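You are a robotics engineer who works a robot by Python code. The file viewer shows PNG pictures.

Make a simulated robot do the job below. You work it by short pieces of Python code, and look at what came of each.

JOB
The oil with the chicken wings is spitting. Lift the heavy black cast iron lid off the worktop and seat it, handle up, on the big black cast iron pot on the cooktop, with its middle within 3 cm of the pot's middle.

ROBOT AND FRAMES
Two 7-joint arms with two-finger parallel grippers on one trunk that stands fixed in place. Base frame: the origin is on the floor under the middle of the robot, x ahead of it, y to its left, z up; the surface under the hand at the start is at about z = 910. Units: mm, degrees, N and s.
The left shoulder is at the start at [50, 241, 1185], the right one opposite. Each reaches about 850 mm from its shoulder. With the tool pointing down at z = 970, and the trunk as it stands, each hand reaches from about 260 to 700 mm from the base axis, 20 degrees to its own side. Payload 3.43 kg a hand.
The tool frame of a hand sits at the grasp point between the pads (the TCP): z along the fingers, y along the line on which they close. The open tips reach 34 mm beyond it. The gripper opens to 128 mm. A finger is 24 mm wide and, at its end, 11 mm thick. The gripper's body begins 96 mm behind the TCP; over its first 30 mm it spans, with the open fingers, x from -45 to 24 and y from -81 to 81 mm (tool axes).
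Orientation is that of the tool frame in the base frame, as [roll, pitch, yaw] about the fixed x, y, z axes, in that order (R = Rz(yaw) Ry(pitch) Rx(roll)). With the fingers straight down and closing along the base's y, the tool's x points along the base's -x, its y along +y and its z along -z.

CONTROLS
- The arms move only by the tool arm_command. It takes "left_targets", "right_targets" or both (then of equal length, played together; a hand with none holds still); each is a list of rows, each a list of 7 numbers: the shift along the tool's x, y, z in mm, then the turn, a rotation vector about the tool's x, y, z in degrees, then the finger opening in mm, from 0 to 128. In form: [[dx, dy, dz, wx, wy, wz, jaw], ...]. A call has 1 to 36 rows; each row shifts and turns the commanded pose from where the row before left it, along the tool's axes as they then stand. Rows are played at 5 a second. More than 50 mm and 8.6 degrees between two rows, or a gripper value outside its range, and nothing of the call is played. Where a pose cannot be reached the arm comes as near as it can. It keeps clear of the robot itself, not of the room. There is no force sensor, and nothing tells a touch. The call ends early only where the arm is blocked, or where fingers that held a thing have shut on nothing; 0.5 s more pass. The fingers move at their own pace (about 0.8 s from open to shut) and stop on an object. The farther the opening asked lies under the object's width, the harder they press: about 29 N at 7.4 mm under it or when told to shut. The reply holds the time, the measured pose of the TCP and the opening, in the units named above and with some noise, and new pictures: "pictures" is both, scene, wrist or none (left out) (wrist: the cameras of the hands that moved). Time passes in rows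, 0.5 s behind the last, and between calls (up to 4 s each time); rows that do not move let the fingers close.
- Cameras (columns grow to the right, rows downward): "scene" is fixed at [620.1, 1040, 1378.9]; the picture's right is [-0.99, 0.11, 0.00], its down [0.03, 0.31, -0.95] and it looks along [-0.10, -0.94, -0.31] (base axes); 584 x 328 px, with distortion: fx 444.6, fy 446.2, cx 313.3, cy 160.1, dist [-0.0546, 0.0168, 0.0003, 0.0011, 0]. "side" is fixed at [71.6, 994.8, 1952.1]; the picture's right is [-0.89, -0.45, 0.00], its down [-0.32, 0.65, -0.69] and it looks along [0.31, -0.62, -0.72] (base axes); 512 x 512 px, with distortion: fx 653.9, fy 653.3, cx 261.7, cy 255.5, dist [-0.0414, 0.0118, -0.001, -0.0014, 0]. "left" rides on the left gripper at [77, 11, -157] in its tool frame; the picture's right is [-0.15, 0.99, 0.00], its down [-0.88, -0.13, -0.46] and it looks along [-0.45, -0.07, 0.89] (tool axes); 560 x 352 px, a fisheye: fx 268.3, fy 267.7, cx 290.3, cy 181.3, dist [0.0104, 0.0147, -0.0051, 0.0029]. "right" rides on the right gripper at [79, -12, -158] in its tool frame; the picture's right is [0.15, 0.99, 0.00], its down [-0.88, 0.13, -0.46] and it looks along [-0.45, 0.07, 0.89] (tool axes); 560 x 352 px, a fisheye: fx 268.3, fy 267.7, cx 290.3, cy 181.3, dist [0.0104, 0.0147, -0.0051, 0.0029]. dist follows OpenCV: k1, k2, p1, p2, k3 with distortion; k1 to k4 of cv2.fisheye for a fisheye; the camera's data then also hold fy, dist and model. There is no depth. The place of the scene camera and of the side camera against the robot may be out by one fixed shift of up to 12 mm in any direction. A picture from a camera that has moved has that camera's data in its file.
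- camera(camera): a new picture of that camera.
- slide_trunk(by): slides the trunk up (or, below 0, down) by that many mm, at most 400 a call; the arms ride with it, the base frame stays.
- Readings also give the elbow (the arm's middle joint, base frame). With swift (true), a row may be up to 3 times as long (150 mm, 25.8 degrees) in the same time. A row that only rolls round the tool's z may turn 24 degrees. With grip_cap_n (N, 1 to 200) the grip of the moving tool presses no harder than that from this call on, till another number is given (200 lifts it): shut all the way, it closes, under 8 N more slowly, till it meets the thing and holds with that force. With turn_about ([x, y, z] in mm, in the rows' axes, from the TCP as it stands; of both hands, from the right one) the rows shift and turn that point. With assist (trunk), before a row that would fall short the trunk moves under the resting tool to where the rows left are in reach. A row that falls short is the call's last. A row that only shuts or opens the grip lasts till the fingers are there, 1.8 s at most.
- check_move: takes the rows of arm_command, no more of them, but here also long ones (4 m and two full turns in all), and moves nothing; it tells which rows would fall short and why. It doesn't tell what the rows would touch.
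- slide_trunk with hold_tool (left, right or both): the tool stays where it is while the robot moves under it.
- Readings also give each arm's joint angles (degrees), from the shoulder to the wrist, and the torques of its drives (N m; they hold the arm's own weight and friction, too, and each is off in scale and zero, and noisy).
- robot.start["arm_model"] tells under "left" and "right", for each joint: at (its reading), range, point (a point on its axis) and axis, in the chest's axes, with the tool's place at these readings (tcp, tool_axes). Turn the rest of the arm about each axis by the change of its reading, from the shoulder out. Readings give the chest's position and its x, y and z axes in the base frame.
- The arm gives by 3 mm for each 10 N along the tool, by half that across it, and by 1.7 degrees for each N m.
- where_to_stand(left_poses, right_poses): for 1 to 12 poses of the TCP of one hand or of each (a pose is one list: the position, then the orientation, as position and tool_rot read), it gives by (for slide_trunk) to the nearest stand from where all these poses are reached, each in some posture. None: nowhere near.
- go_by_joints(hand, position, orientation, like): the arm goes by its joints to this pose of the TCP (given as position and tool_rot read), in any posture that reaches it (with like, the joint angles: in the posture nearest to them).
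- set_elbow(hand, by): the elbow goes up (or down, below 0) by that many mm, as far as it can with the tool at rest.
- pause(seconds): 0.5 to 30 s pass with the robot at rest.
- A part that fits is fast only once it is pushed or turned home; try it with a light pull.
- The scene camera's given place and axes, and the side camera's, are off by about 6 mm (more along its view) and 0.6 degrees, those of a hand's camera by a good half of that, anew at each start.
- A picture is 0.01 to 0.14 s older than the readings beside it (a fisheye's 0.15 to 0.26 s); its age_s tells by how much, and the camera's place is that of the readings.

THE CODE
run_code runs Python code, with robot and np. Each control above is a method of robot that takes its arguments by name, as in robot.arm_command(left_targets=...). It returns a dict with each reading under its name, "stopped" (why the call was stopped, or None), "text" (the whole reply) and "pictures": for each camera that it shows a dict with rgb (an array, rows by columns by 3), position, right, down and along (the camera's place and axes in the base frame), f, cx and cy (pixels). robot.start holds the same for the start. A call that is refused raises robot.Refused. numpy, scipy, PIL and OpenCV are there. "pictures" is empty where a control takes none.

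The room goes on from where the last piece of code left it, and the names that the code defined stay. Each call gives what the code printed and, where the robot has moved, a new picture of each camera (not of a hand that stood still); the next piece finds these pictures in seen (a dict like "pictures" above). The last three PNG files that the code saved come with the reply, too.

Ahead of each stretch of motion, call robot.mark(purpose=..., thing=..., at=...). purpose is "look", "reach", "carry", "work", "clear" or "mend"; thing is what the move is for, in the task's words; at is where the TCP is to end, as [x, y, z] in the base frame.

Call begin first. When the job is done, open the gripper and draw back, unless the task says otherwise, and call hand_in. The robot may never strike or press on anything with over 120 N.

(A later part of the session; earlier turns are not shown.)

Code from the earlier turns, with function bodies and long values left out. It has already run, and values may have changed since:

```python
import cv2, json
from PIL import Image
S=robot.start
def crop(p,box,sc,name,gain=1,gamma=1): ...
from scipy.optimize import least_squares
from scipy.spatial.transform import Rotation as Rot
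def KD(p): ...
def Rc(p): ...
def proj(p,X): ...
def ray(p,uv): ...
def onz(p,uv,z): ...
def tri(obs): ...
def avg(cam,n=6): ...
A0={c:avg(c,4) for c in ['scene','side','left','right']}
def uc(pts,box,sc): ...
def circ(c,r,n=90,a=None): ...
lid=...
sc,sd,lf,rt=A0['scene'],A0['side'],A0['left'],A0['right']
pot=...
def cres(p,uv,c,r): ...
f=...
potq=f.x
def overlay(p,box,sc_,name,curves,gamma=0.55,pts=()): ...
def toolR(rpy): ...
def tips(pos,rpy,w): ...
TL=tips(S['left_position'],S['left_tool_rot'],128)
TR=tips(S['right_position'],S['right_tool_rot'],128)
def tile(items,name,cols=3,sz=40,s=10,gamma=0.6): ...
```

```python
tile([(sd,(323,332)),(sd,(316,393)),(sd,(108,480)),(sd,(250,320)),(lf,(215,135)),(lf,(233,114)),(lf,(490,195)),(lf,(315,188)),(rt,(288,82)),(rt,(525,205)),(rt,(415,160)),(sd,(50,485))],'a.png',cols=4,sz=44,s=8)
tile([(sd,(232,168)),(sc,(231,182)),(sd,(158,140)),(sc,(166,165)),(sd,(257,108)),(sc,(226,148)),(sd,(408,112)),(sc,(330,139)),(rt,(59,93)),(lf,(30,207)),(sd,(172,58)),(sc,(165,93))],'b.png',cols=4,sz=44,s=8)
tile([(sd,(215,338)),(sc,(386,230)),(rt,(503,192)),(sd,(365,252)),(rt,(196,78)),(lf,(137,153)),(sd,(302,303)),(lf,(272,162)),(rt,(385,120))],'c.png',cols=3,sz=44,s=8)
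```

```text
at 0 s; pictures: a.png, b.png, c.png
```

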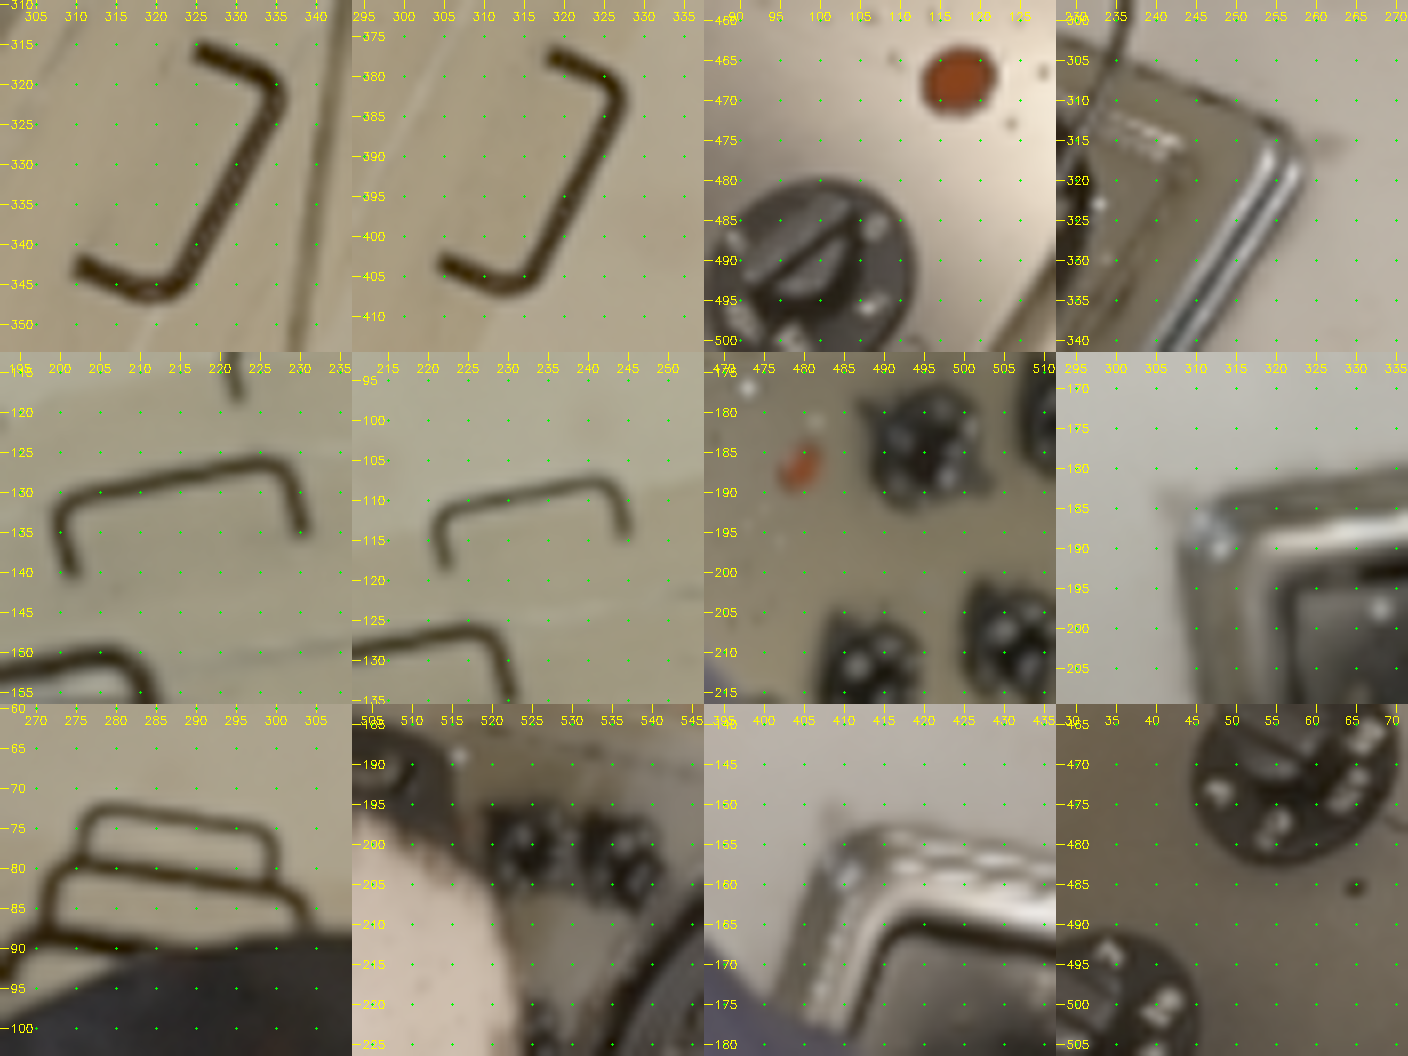

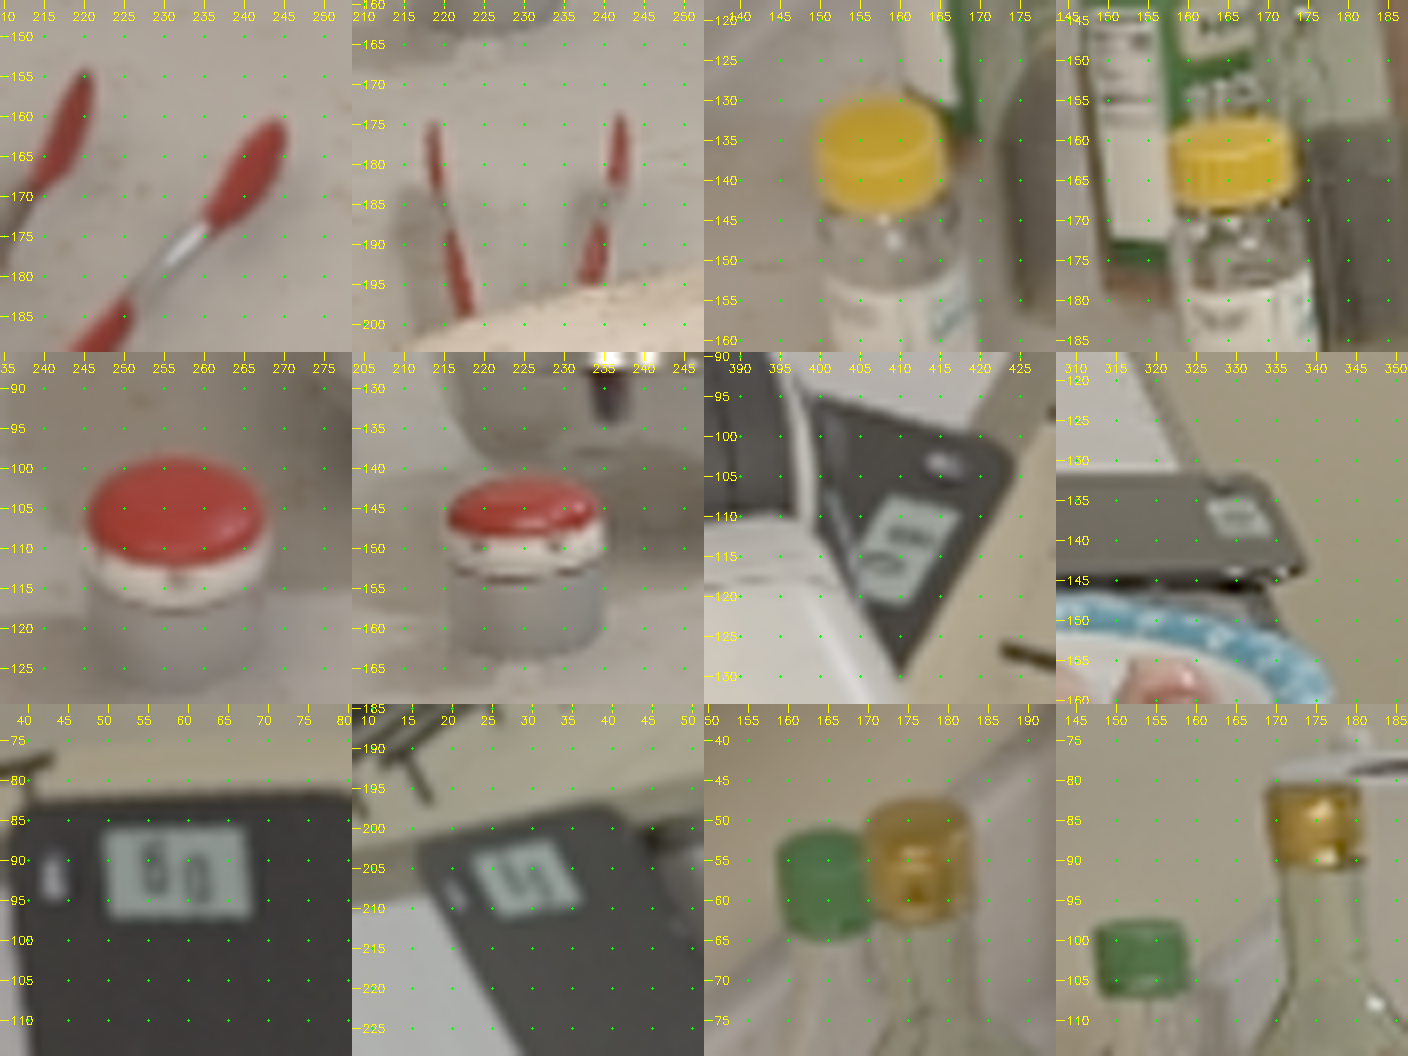

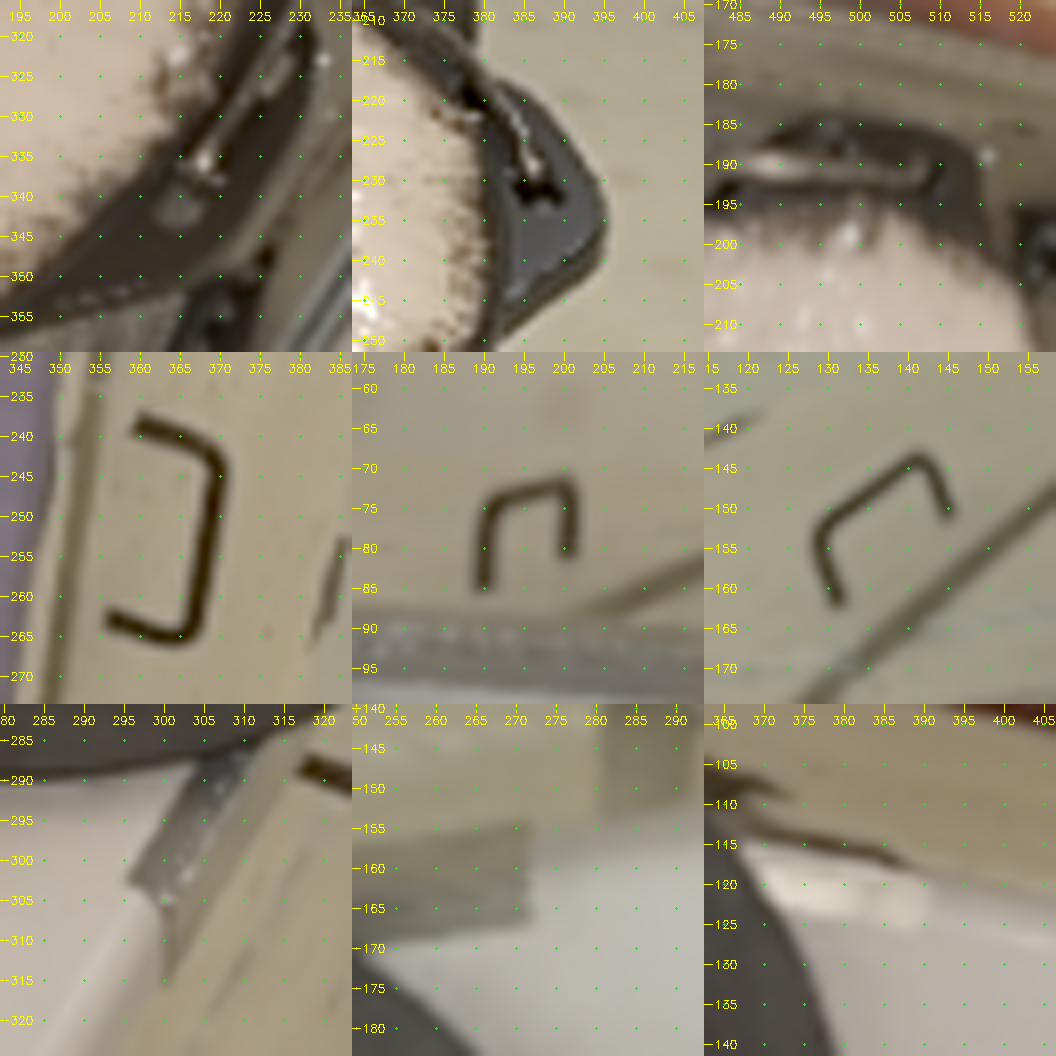

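```python
def TP(h,v,r=S): return np.array(r[h+'_position'])+toolR(r[h+'_tool_rot'])@np.array(v,float)
known=[('scene',TP('right',(0,-65,34)),(365.3,77.0)),('scene',TP('right',(0,69,34)),(378,85.3)),
('scene',TP('left',(0,-67,34)),(434.2,113.8)),('scene',TP('left',(0,69,34)),(461.8,131.1)),
('side',TP('left',(0,73,34)),(335.3,276.2)),('side',TP('left',(0,-64,34)),(366.3,221.8)),
('right',TP('left',(0,-64,34)),(484.5,88.7)),
('right',TP('right',(0,-64,34)),(210.1,142.2)),('right',TP('right',(0,64,34)),(367,163.6)),
('left',TP('left',(0,-64,34)),(217.1,172)),('left',TP('left',(0,64,34)),(372.3,150.5)),
('left',TP('right',(0,-64,34)),(51.7,276.5))]
feat={'h2a':{'side':(325,315.7),'left':(201.8,140.3)},'h2b':{'side':(310.2,342.7),'left':(230.5,135.4)},
'h3a':{'side':(318.2,377.4),'left':(222.4,118.7)},'h3b':{'side':(304.5,403.2),'left':(244.7,114.8)},
'red':{'side':(117.3,467.6),'left':(479.6,186.8)},
'ck':{'side':(257.8,315.5),'left':(314.5,185.5),'right':(409.5,154.5)},
't1':{'side':(220.3,154.4),'scene':(218.6,175)},'t2':{'side':(244.3,160.7),'scene':(242,174)},
'yel':{'side':(157.8,136.6),'scene':(165.5,162.8)},'rc':{'side':(256.5,105.5),'scene':(225,145.3)},
'disp':{'side':(410.7,114.2),'scene':(330.3,136.9),'right':(58.6,91.5),'left':(29.4,206.3)},
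'gc':{'side':(164.8,58),'scene':(153.1,102.3)},'oc':{'side':(176.3,55.3),'scene':(174.8,85.8)},
'v1':{'side':(359.4,238.4),'right':(190,85.2),'left':(131.6,162)},'v2':{'side':(356,262.8),'right':(200.5,81),'left':(145.2,151)},
'edge':{'side':(295.3,303),'left':(272,167.3)},
'hook':{'side':(218,337.5),'scene':(386.5,231),'right':(508.5,192)},
'foot':{'side':tuple(uc((686,402),(200,180),7)),'right':tuple(uc((521,395),(210,70),5))},
'nc':{'side':tuple(uc((680,325),(200,180),7)),'right':tuple(uc((523,440),(210,70),5)),'scene':tuple(uc((668,203),(250,160),8))},
'fc':{'side':tuple(uc((448,228),(200,180),7)),'right':tuple(uc((458,630),(210,70),5)),'scene':tuple(uc((400,200),(250,160),8))}}
cams=['scene','side','left','right']
def corr(p,d):
    # d: shift (3) and turn (3, deg) in the camera's own axes
    q=dict(p);R=Rc(p)
    q['position']=p['position']+d[:3]@R
    R2=Rot.from_rotvec(np.radians(d[3:])).as_matrix().T@R
    q['right'],q['down'],q['along']=R2
    return q
names=list(feat)
X0=[tri([(A0[k],np.array(v)) for k,v in feat[n].items()])[0] for n in names]
def res(x):
    C={c:corr(A0[c],x[6*i:6*i+6]) for i,c in enumerate(cams)}
    o=[]
    for i,c in enumerate(cams):
        sp,sr=(7,0.5) if i<2 else (2.5,0.35)
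        o+=list(x[6*i:6*i+3]/sp)+list(x[6*i+3:6*i+6]/sr)
    for c,X,uv in known: o+=list((proj(C[c],X)[0]-uv)/(0.7 if c in cams[:2] else 1.2))
    for j,n in enumerate(names):
        for c,uv in feat[n].items(): o+=list((proj(C[c],x[32+3*j:35+3*j])[0]-uv)/(1.2 if n in('ck','hook','nc','fc') else 0.5))
    for k,v in lid.items(): o+=list(cres(C[k],v,x[24:27],x[27])/1.2)
    for k,v in pot.items(): o+=list(cres(C[k],v,x[28:31],x[31])/1.2)
    return np.array(o)
x0=np.r_[np.zeros(24),503,37,920,154,potq,np.ravel(X0)]
def jac(fn,h=0.01):
    def J(x):
        r0=fn(x);return np.array([(fn(x+h*e)-r0)/h for e in np.eye(len(x))]).T
    return J
f=least_squares(res,x0,jac=jac(res),loss='soft_l1',max_nfev=25)
x=f.x;cov=np.linalg.inv(f.jac.T@f.jac);sdv=np.sqrt(np.diag(cov))
np.set_printoptions(suppress=True,linewidth=160)
print(x[:24].reshape(4,6).round(2));print('lid',x[24:28].round(1),sdv[24:28].round(1),'pot',x[28:32].round(1),sdv[28:32].round(1))
for j,n in enumerate(names):print(n,x[32+3*j:35+3*j].round(1))
print(res(x).round(1))
CD={c:x[6*i:6*i+6].copy() for i,c in enumerate(cams)}
C0={c:corr(A0[c],CD[c]) for c in cams}
lidq=x[24:28].copy();potq=x[28:32].copy()
cv=[circ(potq[:3],potq[3]),TL,TR,circ(lidq[:3],lidq[3])]
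overlay(C0['scene'],(150,160,420,328),5,'a.png',cv)
overlay(C0['side'],(20,170,380,420),4,'b.png',cv)
overlay(C0['right'],(200,50,560,330),4,'c.png',cv)
```

```text
[[-0.64 -1.21  2.69 -0.48 -0.27 -0.73]
 [-0.66 -2.93 11.15  0.01 -0.03 -0.02]
 [-2.92 -1.9  -6.7   0.06 -0.12  0.36]
 [-0.07  4.72 -5.02 -0.32 -0.08  0.07]]
lid [507.8  34.  918.6 155.4] [1.8 1.6 2.1 0.9] pot [ 606.4  418.8 1049.8  157.7] [2.4 1.8 2.  1.4]
h2a [416.7 -73.3 567. ]
h2b [416.9  26.6 567.4]
h3a [417.6 -76.2 264.5]
h3b [418.6  23.4 263.4]
red [515.1 650.1 915.6]
ck [452.3 254.2 911.3]
t1 [ 763.6 -151.5  935.2]
t2 [ 698.3 -157.1  934.2]
yel [ 887.   -68.4 1003.4]
rc [ 762.1 -351.2  962.3]
disp [ 391.5 -552.4  926.7]
gc [ 936.9 -203.3 1133.8]
oc [ 862.5 -146.1 1187.9]
v1 [ 416.  -306.5  653.9]
v2 [ 415.5 -306.8  553.7]
edge [400.5 186.5 910.1]
hook [ 440.3  427.2 1053.7]
foot [463.   39.1 942.5]
nc [467.6  38.3 973.5]
fc [549.9  28.7 972.4]
[-0.1 -0.2  0.4 -1.  -0.5 -1.5 -0.1 -0.4  1.6  0.  -0.1 -0.  -1.2 -0.8 -2.7  0.2 -0.3  1.  -0.   1.9 -2.  -0.9 -0.2  0.2  0.6 -0.4  0.3 -0.  -0.1 -0.2 -0.5
 -0.2  0.5 -0.5 -0.6  1.3  5.6  2.3 -0.2  0.  -0.6 -0.3 -0.4 -0.1 -0.2 -0.5 -0.   0.4  0.3  0.2  0.1  0.5 -0.1 -0.1 -0.  -0.2 -0.  -0.  -0.  -0.1 -0.2 -0.1
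 -0.1 -0.3  0.1  0.1 -0.   0.1 -0.   1.  -3.2  0.6  0.9  0.1 -0.1 -0.2  0.2  0.2 -0.2 -0.3  0.3  0.2  0.   0.  -0.  -0.   0.2  0.2 -0.2 -0.2 -0.8  0.1 -0.1
 -0.2 -0.2 -0.3 -0.2 -0.3 -0.1 -0.1  0.1  0.1 -0.  -0.   0.   0.   0.5  0.1 -0.   0.2  0.2  0.3  0.3  0.  -0.   0.3  0.2  0.  -0.4 -0.3  0.  -0.5 -0.5  0.8
 -0.2 -1.4 -0.3 -0.7  0.4  0.2 -0.   0.4 -0.1 -0.   0.1 -0.3 -0.3 -0.2  0.7 -0.   0.2  0.1 -0.6  0.1  0.1 -0.1 -0.4 -0.2 -0.2 -0.2  0.1 -0.3 -0.6 -0.6 -0.6
 -0.6  0.2  0.4 -0.2 -0.1  0.4  0.   0.2  0.8  0.9  0.1 -0.1  0.1  0.7  0.3  0.  -0.3  0.1  0.6 -0.2  0.6  0.2 -0.5 -0.5  0.1 -0.2 -0.6 -0.6 -0.4 -0.4  0.1
  0.2  0.2 -0.3 -0.7 -0.4  0.2  0.5  0.2 -0.  -0.3 -0.2  0.1 -0.1 -0.1 -0.1  0.2  0.5  0.2  0.3 -0.2  0.7  0.9  0.5 -0.6 -0.9 -0.6 -0.3]
at 0 s; pictures: a.png, b.png, c.png
```

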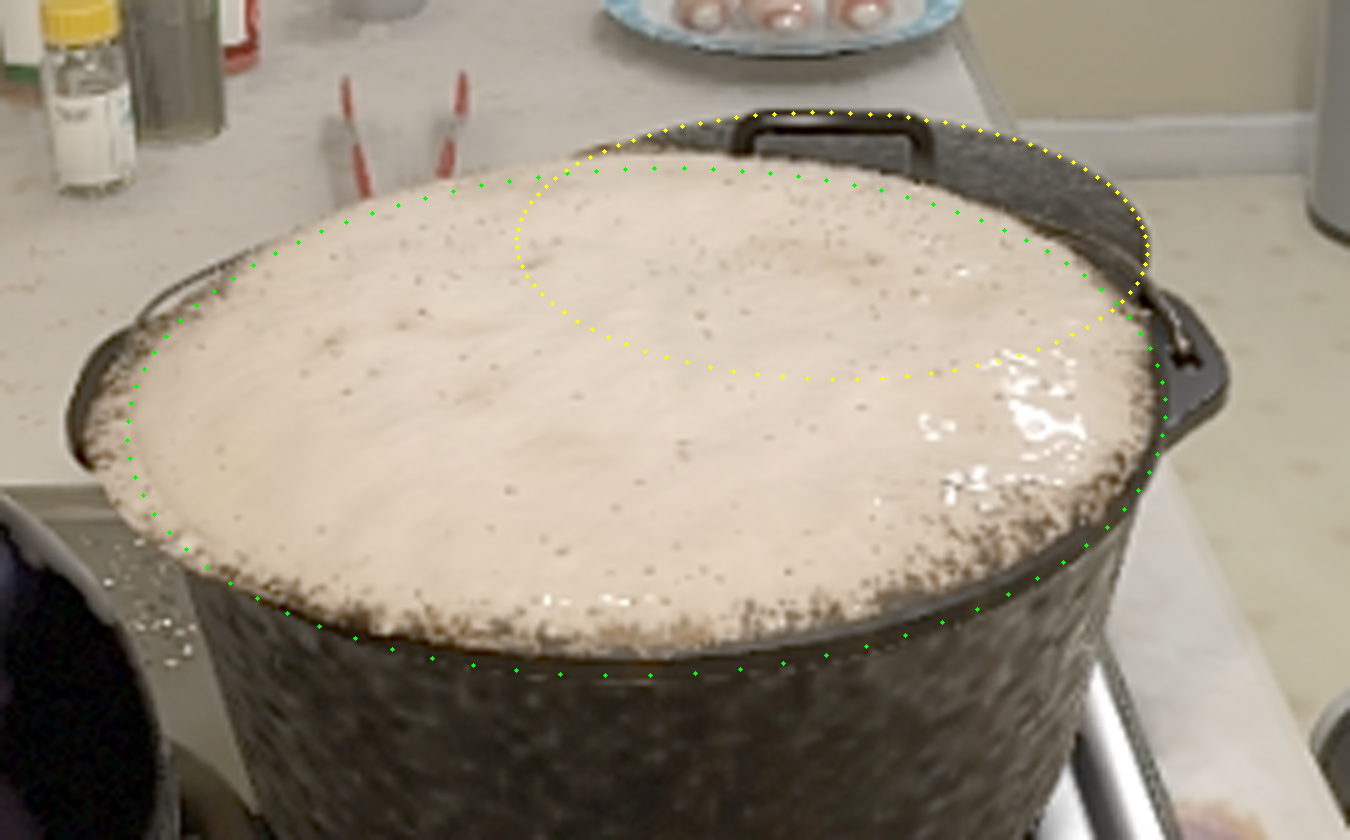

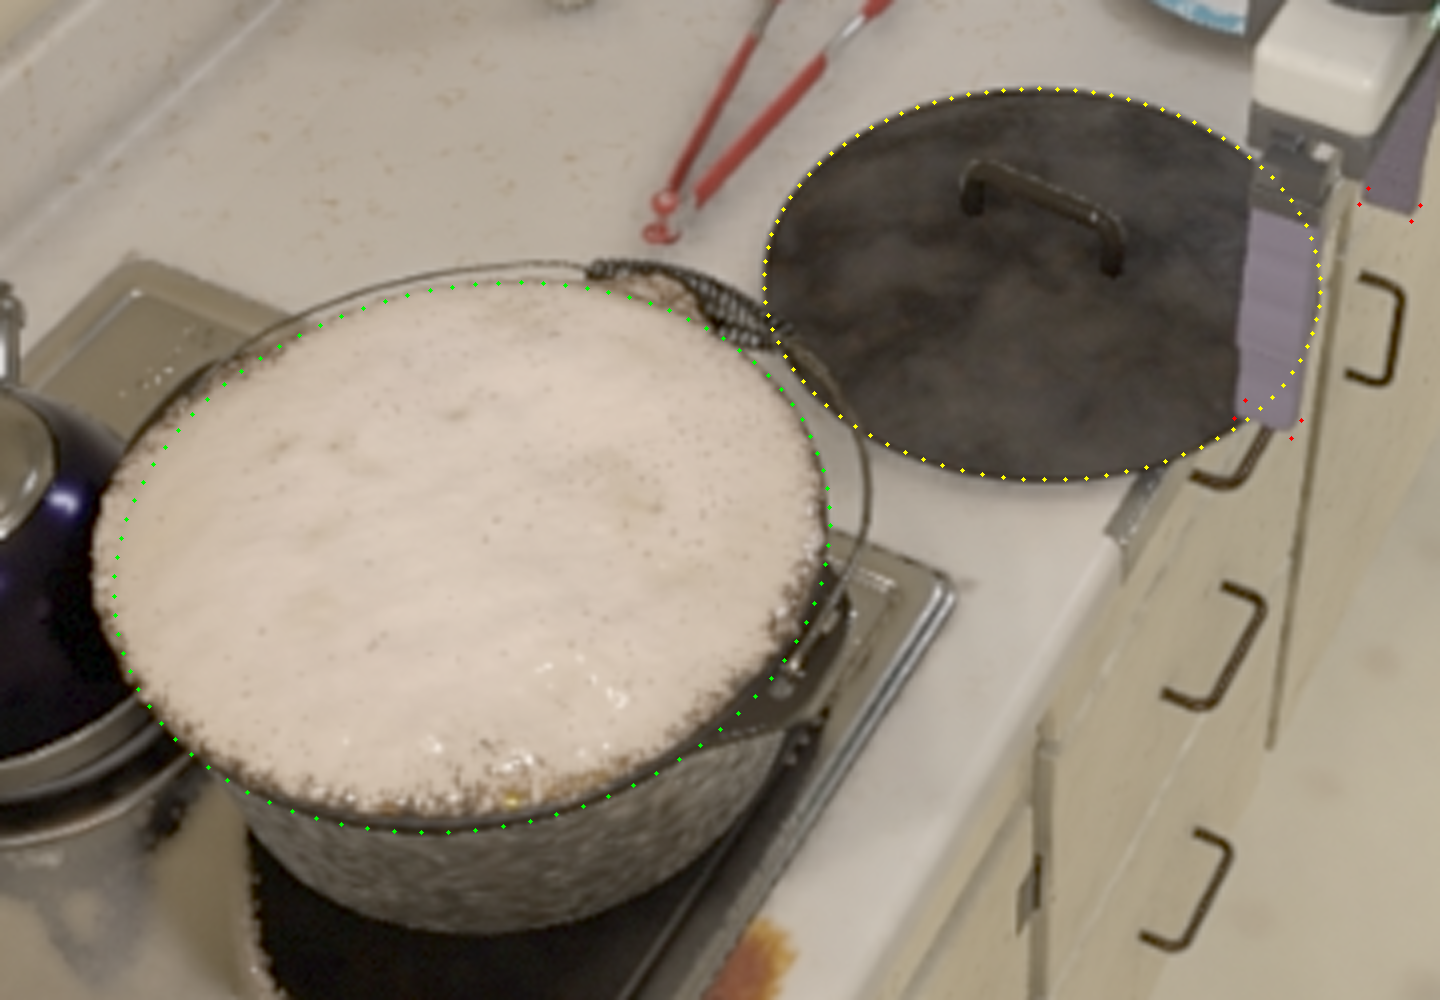

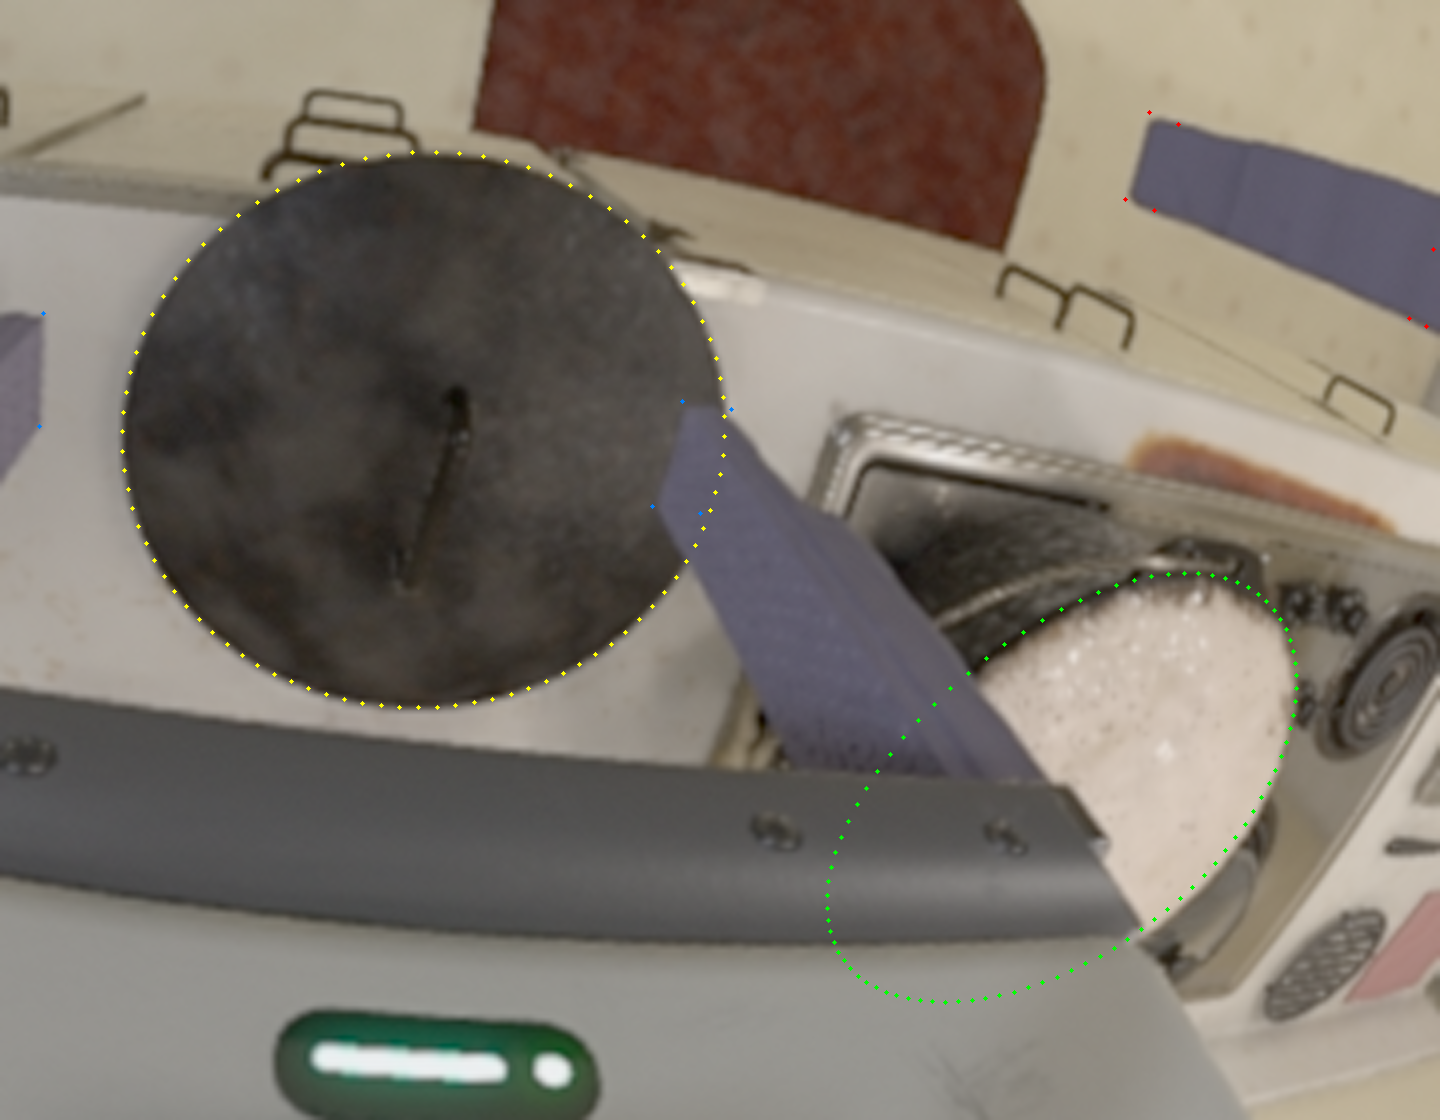

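```python
print('cabinet corner',onz(C0['side'],[(145,28),(185,0),(0,5)],1390).round())
print('hand top in side pic',proj(C0['side'],[(600,420,1450),(540,420,1460),(650,420,1300),(560,200,1460)]).round())
def Rt(yaw,tilt):  # fingers lean forward by tilt
    return Rot.from_euler('z',yaw,degrees=True).as_matrix()@Rot.from_euler('y',-tilt,degrees=True).as_matrix()@np.diag([-1.,1,-1])
def rpy(R): return Rot.from_matrix(R).as_euler('xyz',degrees=True)
def rows_from(p0,R0,poses):
    rows=[];p=np.array(p0,float);R=R0
    for q,Q,j in poses:
        d=R.T@(q-p);w=Rot.from_matrix(R.T@Q).as_rotvec(degrees=True)
        rows.append([float(v) for v in (*d,*w,j)]);p=np.array(q,float);R=Q
    return rows
def slerp(R0,R1,s): return R0@Rot.from_rotvec(Rot.from_matrix(R0.T@R1).as_rotvec()*s).as_matrix()
def bez(P,t):
    P=[np.array(p,float) for p in P]
    while len(P)>1: P=[a*(1-t)+b*t for a,b in zip(P,P[1:])]
    return P[0]
def path(P,R0,R1,j0,j1,n):
    T=np.linspace(0,1,400);B=np.array([bez(P,t) for t in T]);L=np.r_[0,np.cumsum(np.linalg.norm(np.diff(B,axis=0),axis=1))]
    out=[]
    for i in range(1,n+1):
        s=(1-np.cos(np.pi*i/n))/2
        out.append((np.array([np.interp(s*L[-1],L,B[:,k]) for k in range(3)]),slerp(R0,R1,s),j0+(j1-j0)*s))
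    return out
bar=np.array([508.3,33.7,973.])
pL=np.array(S['left_position']);RL=toolR(S['left_tool_rot']);pR=np.array(S['right_position']);RR=toolR(S['right_tool_rot'])
for tilt in (0,10,15,20):
    Rg=Rt(-6.7,tilt);g=bar-11*Rg[:,2];d=np.array([98.6,384.8,0])
    ps=[g+[0,0,80],g,g+[0,0,185],g+d+[0,0,185],g+d+[0,0,138]]
    rl=rows_from(pL,RL,[(p,Rg,60) for p in ps]);rr=rows_from(pR,RR,[(np.array([330,-250,1251.]),RR,128)]*5)
    print(tilt,robot.check_move(left_targets=rl,right_targets=rr)['text'])
```

```text
cabinet corner [[ 754.   98. 1390.]
 [ 749.  -30. 1390.]
 [1054.  142. 1390.]]
hand top in side pic [[101. 113.]
 [138. 118.]
 [ 92. 188.]
 [209.  40.]]
0 left hand would fall short: row 1, 2, 3, 4, 5 (row 1: joint 1, 2 at its end (1 is at the shoulder); short by 144.0 mm and 3.0 degrees; another posture of the arm reaches the last pose; with assist the robot looks for a place from which the rows are in reach)
10 left hand would fall short: row 1, 2, 3, 4, 5 (row 1: joint 1, 2 at its end (1 is at the shoulder); short by 123.0 mm and 4.0 degrees; another posture of the arm reaches the last pose; with assist the robot looks for a place from which the rows are in reach)
15 left hand would fall short: row 1, 2, 3, 4, 5 (row 1: joint 1, 2 at its end (1 is at the shoulder); short by 114.0 mm and 6.0 degrees; another posture of the arm reaches the last pose; with assist the robot looks for a place from which the rows are in reach)
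20 left hand would fall short: row 1, 2, 3, 4 (row 1: joint 1, 2 at its end (1 is at the shoulder); short by 104.0 mm and 6.0 degrees; another posture of the arm reaches the last pose; with assist the robot looks for a place from which the rows are in reach)
at 0 s; pictures: scene, side
```

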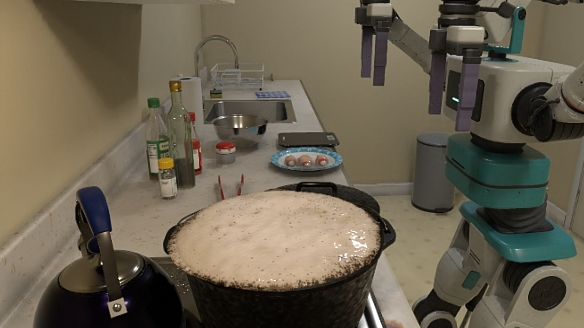

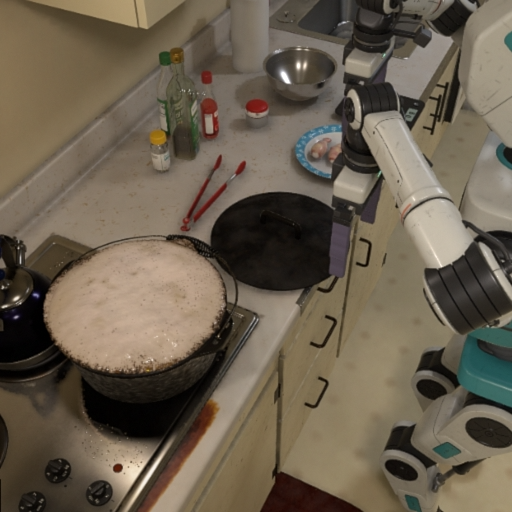

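```python
AM=S['arm_model'];chest=np.array(S['chest position'])
def fk(h,q,chest=chest):
    m=AM[h];R=np.eye(3);t=np.zeros(3);pts=[];axs=[]
    for i in range(7):
        a=np.array(m['axis'][i]);a=a/np.linalg.norm(a);p=np.array(m['point'][i])
        pts.append(R@p+t+chest);axs.append(R@a)
        Ri=Rot.from_rotvec(a*np.radians(q[i]-m['at'][i])).as_matrix()
        t=t+R@(p-Ri@p);R=R@Ri
    return R@np.array(m['tcp'])+t+chest,R@np.array(m['tool_axes']).T,np.array(pts),np.array(axs)
def ik(h,p,R,q0,fix=None):
    lo,hi=np.array(AM[h]['range']).T
    def e(q):
        P,Q,_,_=fk(h,q)
        o=np.r_[P-p,Rot.from_matrix(R.T@Q).as_rotvec(degrees=True)*3,(q-q0)*0.002]
        if fix: o=np.r_[o,q[fix[0]]-fix[1]]
        return o
    f=least_squares(e,np.clip(q0,lo+1,hi-1),bounds=(lo,hi));return f.x,np.abs(f.fun[:6]).max()
q0=np.array(S['left_joint angles'])
Rg=Rt(-6.7,15);g=bar-11*Rg[:,2]
pre=g-110*Rg[:,2];print(g,pre)
for q3 in (-120,-105,-90,-75,-60,-45,-30):
    q,er=ik('left',pre,Rg,np.array([100,15,q3,70,-50,80,-100.]),fix=(2,q3))
    print('q',q.round(),round(er,2),'elbow',fk('left',q)[2][3].round())
    if er<1:
        for s in np.linspace(0,1,9)[1:-1]:
            P,Q,pts,_=fk('left',q0+(q-q0)*s);print('    ',P.round(),Q[:,2].round(2),pts[3].round(),pts[5].round())
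```

```text
[505.47243373  34.0321627  983.62518409] [ 477.19677102   37.35378966 1089.87702498]
q [ 134.   14. -120.   96.  -61.   66. -118.] 0.0 elbow [ 275.  300. 1389.]
     [ 305.  298. 1218.] [ 0.14 -0.28 -0.95] [  34.  512. 1334.] [ 272.  364. 1442.]
     [ 333.  321. 1201.] [ 0.23 -0.53 -0.82] [  32.  542. 1254.] [ 280.  446. 1394.]
     [ 372.  297. 1177.] [ 0.21 -0.71 -0.67] [  75.  549. 1187.] [ 322.  465. 1335.]
     [ 408.  226. 1163.] [ 0.1  -0.8  -0.58] [ 148.  533. 1155.] [ 384.  416. 1301.]
     [ 424.  132. 1153.] [-0.03 -0.78 -0.62] [ 226.  495. 1171.] [ 431.  317. 1299.]
     [ 423.   49. 1133.] [-0.09 -0.64 -0.76] [ 283.  440. 1227.] [ 444.  201. 1313.]
     [ 432.   12. 1100.] [ 0.01 -0.38 -0.93] [ 301.  373. 1308.] [ 430.  102. 1318.]
q [ 122.   19. -105.   96.  -74.   78. -113.] 0.0 elbow [ 305.  323. 1340.]
     [ 305.  303. 1217.] [ 0.14 -0.23 -0.96] [  37.  510. 1337.] [ 273.  358. 1444.]
     [ 331.  335. 1197.] [ 0.22 -0.45 -0.87] [  32.  541. 1261.] [ 278.  440. 1401.]
     [ 367.  324. 1166.] [ 0.23 -0.61 -0.76] [  68.  550. 1193.] [ 314.  468. 1345.]
     [ 407.  268. 1143.] [ 0.15 -0.71 -0.69] [ 133.  537. 1154.] [ 371.  435. 1306.]
     [ 434.  184. 1130.] [ 0.05 -0.71 -0.71] [ 208.  505. 1154.] [ 423.  351. 1297.]
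     [ 443.  100. 1118.] [-0.01 -0.59 -0.81] [ 273.  455. 1194.] [ 447.  239. 1309.]
     [ 450.   45. 1099.] [ 0.05 -0.35 -0.94] [ 308.  393. 1262.] [ 438.  128. 1320.]
q [ 110.   21.  -90.   96.  -85.   90. -111.] 0.0 elbow [ 328.  330. 1286.]
     [ 304.  306. 1216.] [ 0.13 -0.2  -0.97] [  41.  509. 1339.] [ 274.  353. 1446.]
     [ 328.  346. 1193.] [ 0.21 -0.38 -0.9 ] [  35.  540. 1265.] [ 278.  435. 1406.]
     [ 362.  345. 1158.] [ 0.22 -0.53 -0.82] [  65.  550. 1196.] [ 309.  469. 1352.]
     [ 402.  301. 1127.] [ 0.17 -0.62 -0.77] [ 125.  539. 1150.] [ 363.  447. 1308.]
     [ 436.  226. 1109.] [ 0.08 -0.63 -0.78] [ 198.  508. 1138.] [ 417.  373. 1293.]
     [ 454.  142. 1101.] [ 0.02 -0.52 -0.85] [ 266.  461. 1162.] [ 448.  266. 1302.]
     [ 462.   74. 1093.] [ 0.07 -0.31 -0.95] [ 313.  400. 1216.] [ 445.  148. 1316.]
q [  98.   19.  -75.   96.  -95.  102. -111.] 0.0 elbow [ 345.  323. 1230.]
     [ 304.  310. 1215.] [ 0.12 -0.17 -0.98] [  45.  510. 1339.] [ 275.  349. 1446.]
     [ 325.  355. 1190.] [ 0.19 -0.32 -0.93] [  39.  540. 1265.] [ 279.  431. 1409.]
     [ 356.  362. 1149.] [ 0.21 -0.45 -0.87] [  67.  550. 1194.] [ 308.  469. 1354.]
     [ 396.  328. 1112.] [ 0.16 -0.54 -0.83] [ 122.  539. 1142.] [ 358.  454. 1307.]
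     [ 434.  260. 1089.] [ 0.09 -0.55 -0.83] [ 193.  507. 1119.] [ 413.  389. 1286.]
     [ 459.  177. 1082.] [ 0.04 -0.46 -0.89] [ 263.  458. 1130.] [ 449.  285. 1291.]
     [ 470.   98. 1083.] [ 0.08 -0.28 -0.96] [ 318.  395. 1171.] [ 450.  163. 1309.]
q [  86.   14.  -60.   96. -107.  114. -113.] 0.0 elbow [ 353.  300. 1172.]
     [ 304.  315. 1214.] [ 0.12 -0.14 -0.98] [  49.  511. 1336.] [ 276.  348. 1446.]
     [ 324.  366. 1185.] [ 0.18 -0.27 -0.95] [  44.  541. 1260.] [ 281.  429. 1409.]
     [ 353.  380. 1140.] [ 0.19 -0.38 -0.9 ] [  71.  550. 1186.] [ 308.  470. 1353.]
     [ 391.  351. 1096.] [ 0.15 -0.46 -0.88] [ 124.  536. 1127.] [ 356.  460. 1302.]
     [ 431.  289. 1068.] [ 0.08 -0.47 -0.88] [ 193.  500. 1095.] [ 412.  399. 1275.]
     [ 461.  205. 1060.] [ 0.04 -0.39 -0.92] [ 263.  446. 1095.] [ 451.  298. 1277.]
     [ 476.  118. 1070.] [ 0.09 -0.24 -0.97] [ 320.  377. 1123.] [ 455.  173. 1298.]
q [  83.   14.  -57.   97. -109.  115. -114.] 4.74 elbow [ 353.  299. 1159.]
q [  81.   14.  -55.   98. -110.  115. -115.] 9.89 elbow [ 351.  301. 1150.]
at 0 s; pictures: none, as the robot has not moved
```

```python
pre=g-140*Rg[:,2]
qp,er=ik('left',pre,Rg,np.array([122,19,-105,96,-74,78,-113.]),fix=(2,-108));print(qp.round(),er)
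for p in (g,g+[0,0,185],g+d+[0,0,185],g+d+[0,0,138]):
    q,er=ik('left',p,Rg,qp);print(q.round(),round(er,2),fk('left',q)[2][3].round())
tr=np.array([350,-215,1240.])
rr=rows_from(pR,RR,path([pR,tr],RR,RR,128,128,7))
c=robot.check_move(right_targets=rr);print(c['text'])
if 'short' not in c['text']:
    robot.mark(purpose='clear',thing='idle right hand, out of the way of the lid',at=tr.tolist())
    r=robot.arm_command(right_targets=rr);print(r['text'])
    robot.mark(purpose='reach',thing='handle of the cast iron lid',at=g.tolist())
    r=robot.go_by_joints(hand='left',position=pre.tolist(),orientation=rpy(Rg).tolist(),like=qp.tolist());print(r['text'])
```

```text
[ 129.   18. -108.   95.  -67.   77. -115.] 9.144603820074652e-06
[ 115.   15. -117.   94.  -80.   64. -111.] 0.0 [ 328.  301. 1307.]
[ 129.   14. -106.   81.  -64.   84. -125.] 0.0 [ 289.  297. 1373.]
[ 112.   47.  -88.   58.  -90.   97. -172.] 9.26 [ 257.  453. 1271.]
[ 108.   50.  -88.   62.  -90.   93. -172.] 5.85 [ 254.  463. 1251.]
every row is in reach
clock: 1.9
left_position: [282.1, 242.2, 1213.4]
left_tool_rot: [180.0, 0.0, 180.0]
left_width: 128.1
left_joint angles: [-4.8, 131.8, 44.9, 117.5, -36.1, 96.0, -130.1]
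left_joint torques: [4.33, 4.28, 2.32, -5.22, -0.04, 0.01, 0.02]
left_elbow: [84.7, 461.7, 1402.8]
right_position: [350.4, -213.6, 1241.0]
right_tool_rot: [179.9, 0.1, -180.0]
right_width: 128.0
right_joint angles: [142.2, 45.3, -100.7, 101.1, -48.3, 108.6, -120.5]
right_joint torques: [5.97, -3.49, 6.22, -5.45, -0.03, 0.09, 0.03]
right_elbow: [194.3, -450.1, 1366.7]
right joints allow a turn about the tool's z of: [310.0, -50.0]
trunk travel left (down, up): [-356.0, 45.0]
chest position: [0.8, 1.5, 1185.8]
chest axes: [[1.0, 0.0, 0.0], [0.0, 1.0, 0.0001], [0.0, -0.0001, 1.0]]
Traceback (most recent call last):
  File "code10", line 13, in <module>
    r=robot.go_by_joints(hand='left',position=pre.tolist(),orientation=rpy(Rg).tolist(),like=qp.tolist());print(r['text'])
Refused: it found no way there; nothing moved
at 2 s; pictures: scene, right, side
```

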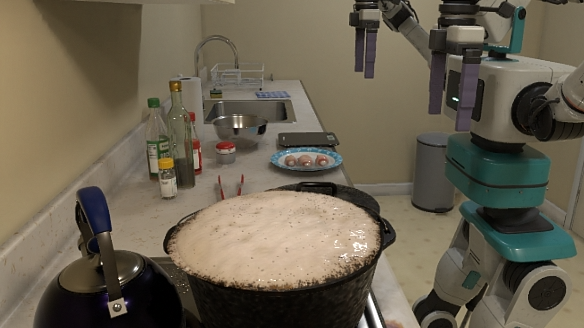

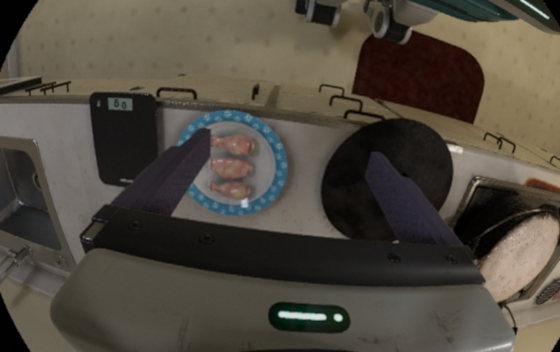

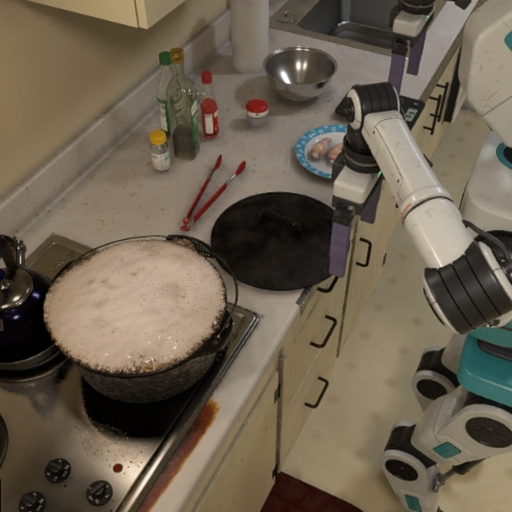

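```python
done=False
for back in (140,170,200):
    pre=g-back*Rg[:,2]
    for q3 in (-108,-98,-88,-120,-78):
        if back==140 and q3==-108: continue
        qp,er=ik('left',pre,Rg,np.array([122,19,q3,96,-74,78,-113.]),fix=(2,q3))
        if er>0.5: continue
        F=[fk('left',q0+(qp-q0)*s) for s in np.linspace(0,1,30)]
        Tp=np.vstack([[P+Q@np.array([0,sg*75,34]) for sg in(-1,1)] for P,Q,_,_ in F])
        clr=np.min(np.hypot(np.maximum(np.hypot(Tp[:,0]-606,Tp[:,1]-419)-205,0),np.maximum(Tp[:,2]-1060,0)))
        print(back,qp.round(),'clear',round(clr))
        if clr<30: continue
        try:
            r=robot.go_by_joints(hand='left',position=pre.tolist(),orientation=rpy(Rg).tolist(),like=qp.tolist());print(r['text']);done=True;break
        except robot.Refused as e: print('  ',e)
    if done:break
```

```text
140 [ 121.   20.  -98.   95.  -75.   85. -113.] clear 47
   it found no way there; nothing moved
140 [ 113.   20.  -88.   95.  -82.   92. -111.] clear 36
   it found no way there; nothing moved
140 [ 138.   14. -120.   95.  -57.   68. -120.] clear 79
   it found no way there; nothing moved
140 [ 105.   20.  -78.   95.  -89.  100. -111.] clear 28
170 [ 133.   18. -108.   94.  -63.   79. -117.] clear 70
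   it found no way there; nothing moved
170 [ 125.   20.  -98.   94.  -71.   86. -114.] clear 56
   it found no way there; nothing moved
170 [ 117.   20.  -88.   94.  -78.   94. -112.] clear 43
   it found no way there; nothing moved
170 [ 142.   14. -120.   94.  -53.   70. -123.] clear 89
   it found no way there; nothing moved
170 [ 109.   19.  -78.   94.  -85.  101. -111.] clear 31
   it found no way there; nothing moved
200 [ 137.   18. -108.   92.  -59.   81. -119.] clear 81
   it found no way there; nothing moved
200 [ 129.   20.  -98.   92.  -67.   88. -116.] clear 67
   it found no way there; nothing moved
200 [ 121.   20.  -88.   92.  -74.   95. -113.] clear 53
   it found no way there; nothing moved
200 [ 146.   14. -120.   92.  -49.   73. -125.] clear 98
   it found no way there; nothing moved
200 [ 113.   19.  -78.   92.  -81.  103. -111.] clear 40
   it found no way there; nothing moved
at 2 s; pictures: scene, side
```

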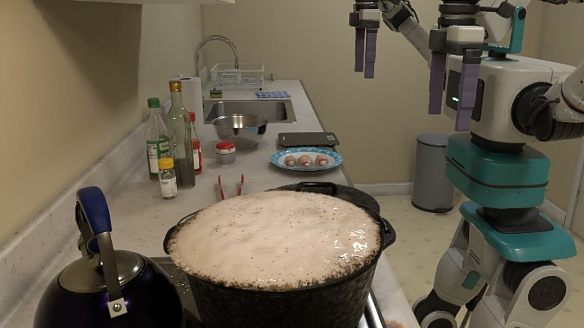

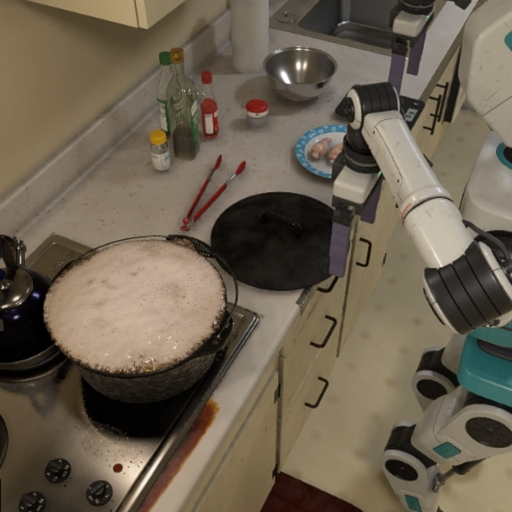

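```python
def pathinfo(qp):
    F=[fk('left',q0+(qp-q0)*s) for s in np.linspace(0,1,30)]
    Tp=np.vstack([[P+Q@np.array([0,sg*75,34]) for sg in(-1,1)] for P,Q,_,_ in F])
    clr=np.min(np.hypot(np.maximum(np.hypot(Tp[:,0]-606,Tp[:,1]-419)-205,0),np.maximum(Tp[:,2]-1060,0)))
    P=np.array([f_[0] for f_ in F]);u=P[-1]-P[0];t=np.clip((P-P[0])@u/(u@u),0,1)
    dev=np.linalg.norm(P-P[0]-t[:,None]*u,axis=1).max()
    return clr,dev,min(P[0,2],P[-1,2])-P[:,2].min(),max(np.degrees(np.arccos(-f_[1][2,2])) for f_ in F)
done=False
for wp in ([450,70,1160],[430,110,1170],[400,150,1170],[370,190,1170]):
    wp=np.array(wp,float)
    for q3 in (-105,-85):
        qp,er=ik('left',wp,Rg,np.array([122,19,q3,96,-74,78,-113.]),fix=(2,q3))
        inf=pathinfo(qp);print(wp,qp.round(),round(er,2),np.round(inf))
        if er>0.5 or inf[0]<30: continue
        try:
            r=robot.go_by_joints(hand='left',position=wp.tolist(),orientation=rpy(Rg).tolist(),like=qp.tolist());print(r['text']);done=True;break
        except robot.Refused as e: print('  ',e)
    if done:break
```

```text
[ 450.   70. 1160.] [ 133.   24. -105.   98.  -65.   82. -117.] 0.0 [ 72. 106.   2.  47.]
   it found no way there; nothing moved
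[ 450.   70. 1160.] [ 117.   26.  -85.   98.  -77.   97. -112.] 0.0 [ 48. 126.   8.  40.]
   it found no way there; nothing moved
[ 430.  110. 1170.] [ 136.   32. -105.  105.  -64.   84. -118.] 0.0 [80. 99.  3. 44.]
   it found no way there; nothing moved
[ 430.  110. 1170.] [ 120.   33.  -85.  105.  -74.   98. -113.] 0.0 [ 60. 115.  11.  37.]
   it found no way there; nothing moved
[ 400.  150. 1170.] [ 139.   41. -105.  113.  -63.   86. -118.] 0.0 [90. 92.  3. 40.]
   it found no way there; nothing moved
[ 400.  150. 1170.] [ 122.   42.  -85.  113.  -71.   98. -113.] 0.0 [ 75. 105.   9.  34.]
clock: 7.2
left_position: [398.7, 150.9, 1169.9]
left_tool_rot: [179.9, 14.9, 173.3]
left_width: 128.1
left_joint angles: [119.5, 41.8, -81.9, 113.3, -72.1, 100.2, -112.4]
left_joint torques: [10.01, -1.63, 3.5, -3.14, -0.29, -0.04, 0.04]
left_elbow: [262.0, 435.0, 1311.7]
right_position: [351.2, -212.3, 1239.4]
right_tool_rot: [-180.0, 0.1, -180.0]
right_width: 128.0
right_joint angles: [142.1, 45.1, -100.7, 101.0, -48.3, 108.7, -120.5]
right_joint torques: [6.16, -2.65, 6.51, -5.02, 0.08, -0.04, 0.01]
right_elbow: [195.3, -447.2, 1365.2]
trunk travel left (down, up): [-356.0, 45.0]
chest position: [-0.2, -0.7, 1184.3]
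chest axes: [[1.0, 0.0, -0.0001], [0.0, 1.0, 0.0], [0.0001, 0.0, 1.0]]
at 7 s; pictures: scene, left, side
```

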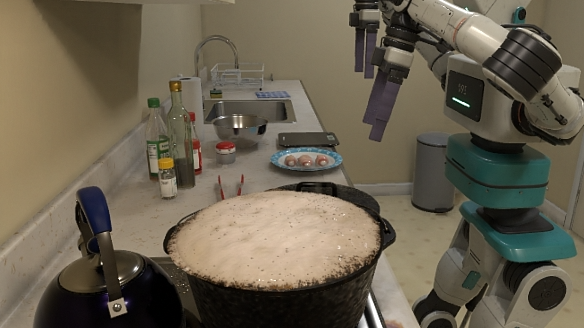

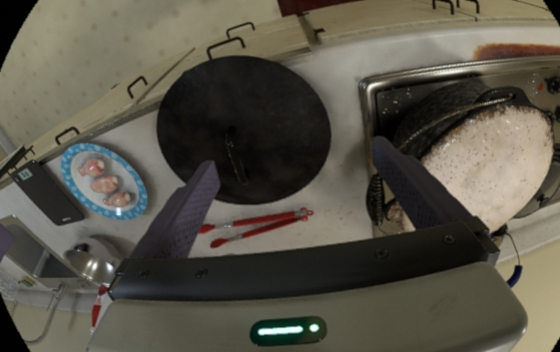

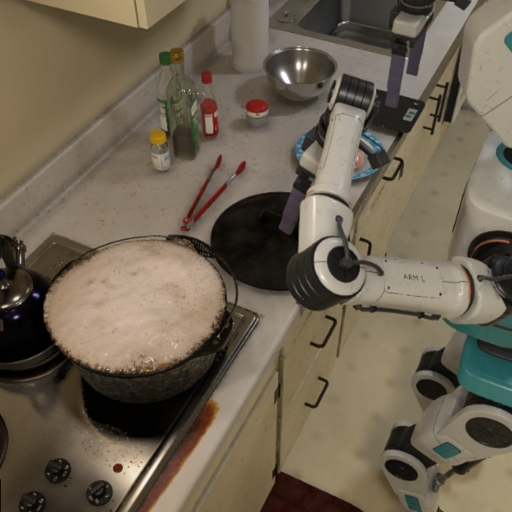

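```python
r1=r
A1={c:avg(c,4) for c in ['scene','side','left','right']}
C1={c:corr(A1[c],CD[c]) for c in cams}
hb=np.linspace([467.6,38.3,973],[549.9,28.7,973],9)
cv=[circ(potq[:3],potq[3]),hb,tips(r['left_position'],r['left_tool_rot'],128),circ(lidq[:3],lidq[3])]
overlay(C1['left'],(140,30,560,260),3.5,'a.png',cv,gamma=.5)
overlay(C1['scene'],(270,80,420,230),6,'b.png',cv,gamma=.5)
pL=np.array(r['left_position']);RL=toolR(r['left_tool_rot'])
for yaw in (5,12,18):
    Rp=Rt(yaw,15);pp=np.array([606.9,418.6,1113])-11*Rp[:,2]
    ps=[(g-70*Rg[:,2],Rg,55),(g,Rg,55),(g+[0,0,185],Rg,55),(pp+[0,0,45],Rp,55),(pp,Rp,55),(pp-120*Rp[:,2],Rp,55)]
    print(yaw,robot.check_move(left_targets=rows_from(pL,RL,ps))['text'])
    print(ik('left',pp+[0,0,45],Rp,np.array([120,45,-95,60,-80,95,-150.]))[0].round())
```

```text
5 every row is in reach
[ 117.   43.  -99.   52.  -84.   95. -167.]
12 every row is in reach
[ 117.   43.  -99.   53.  -85.   96. -159.]
18 every row is in reach
[ 118.   42. -100.   53.  -86.   96. -153.]
at 7 s; pictures: scene, side, a.png, b.png
```

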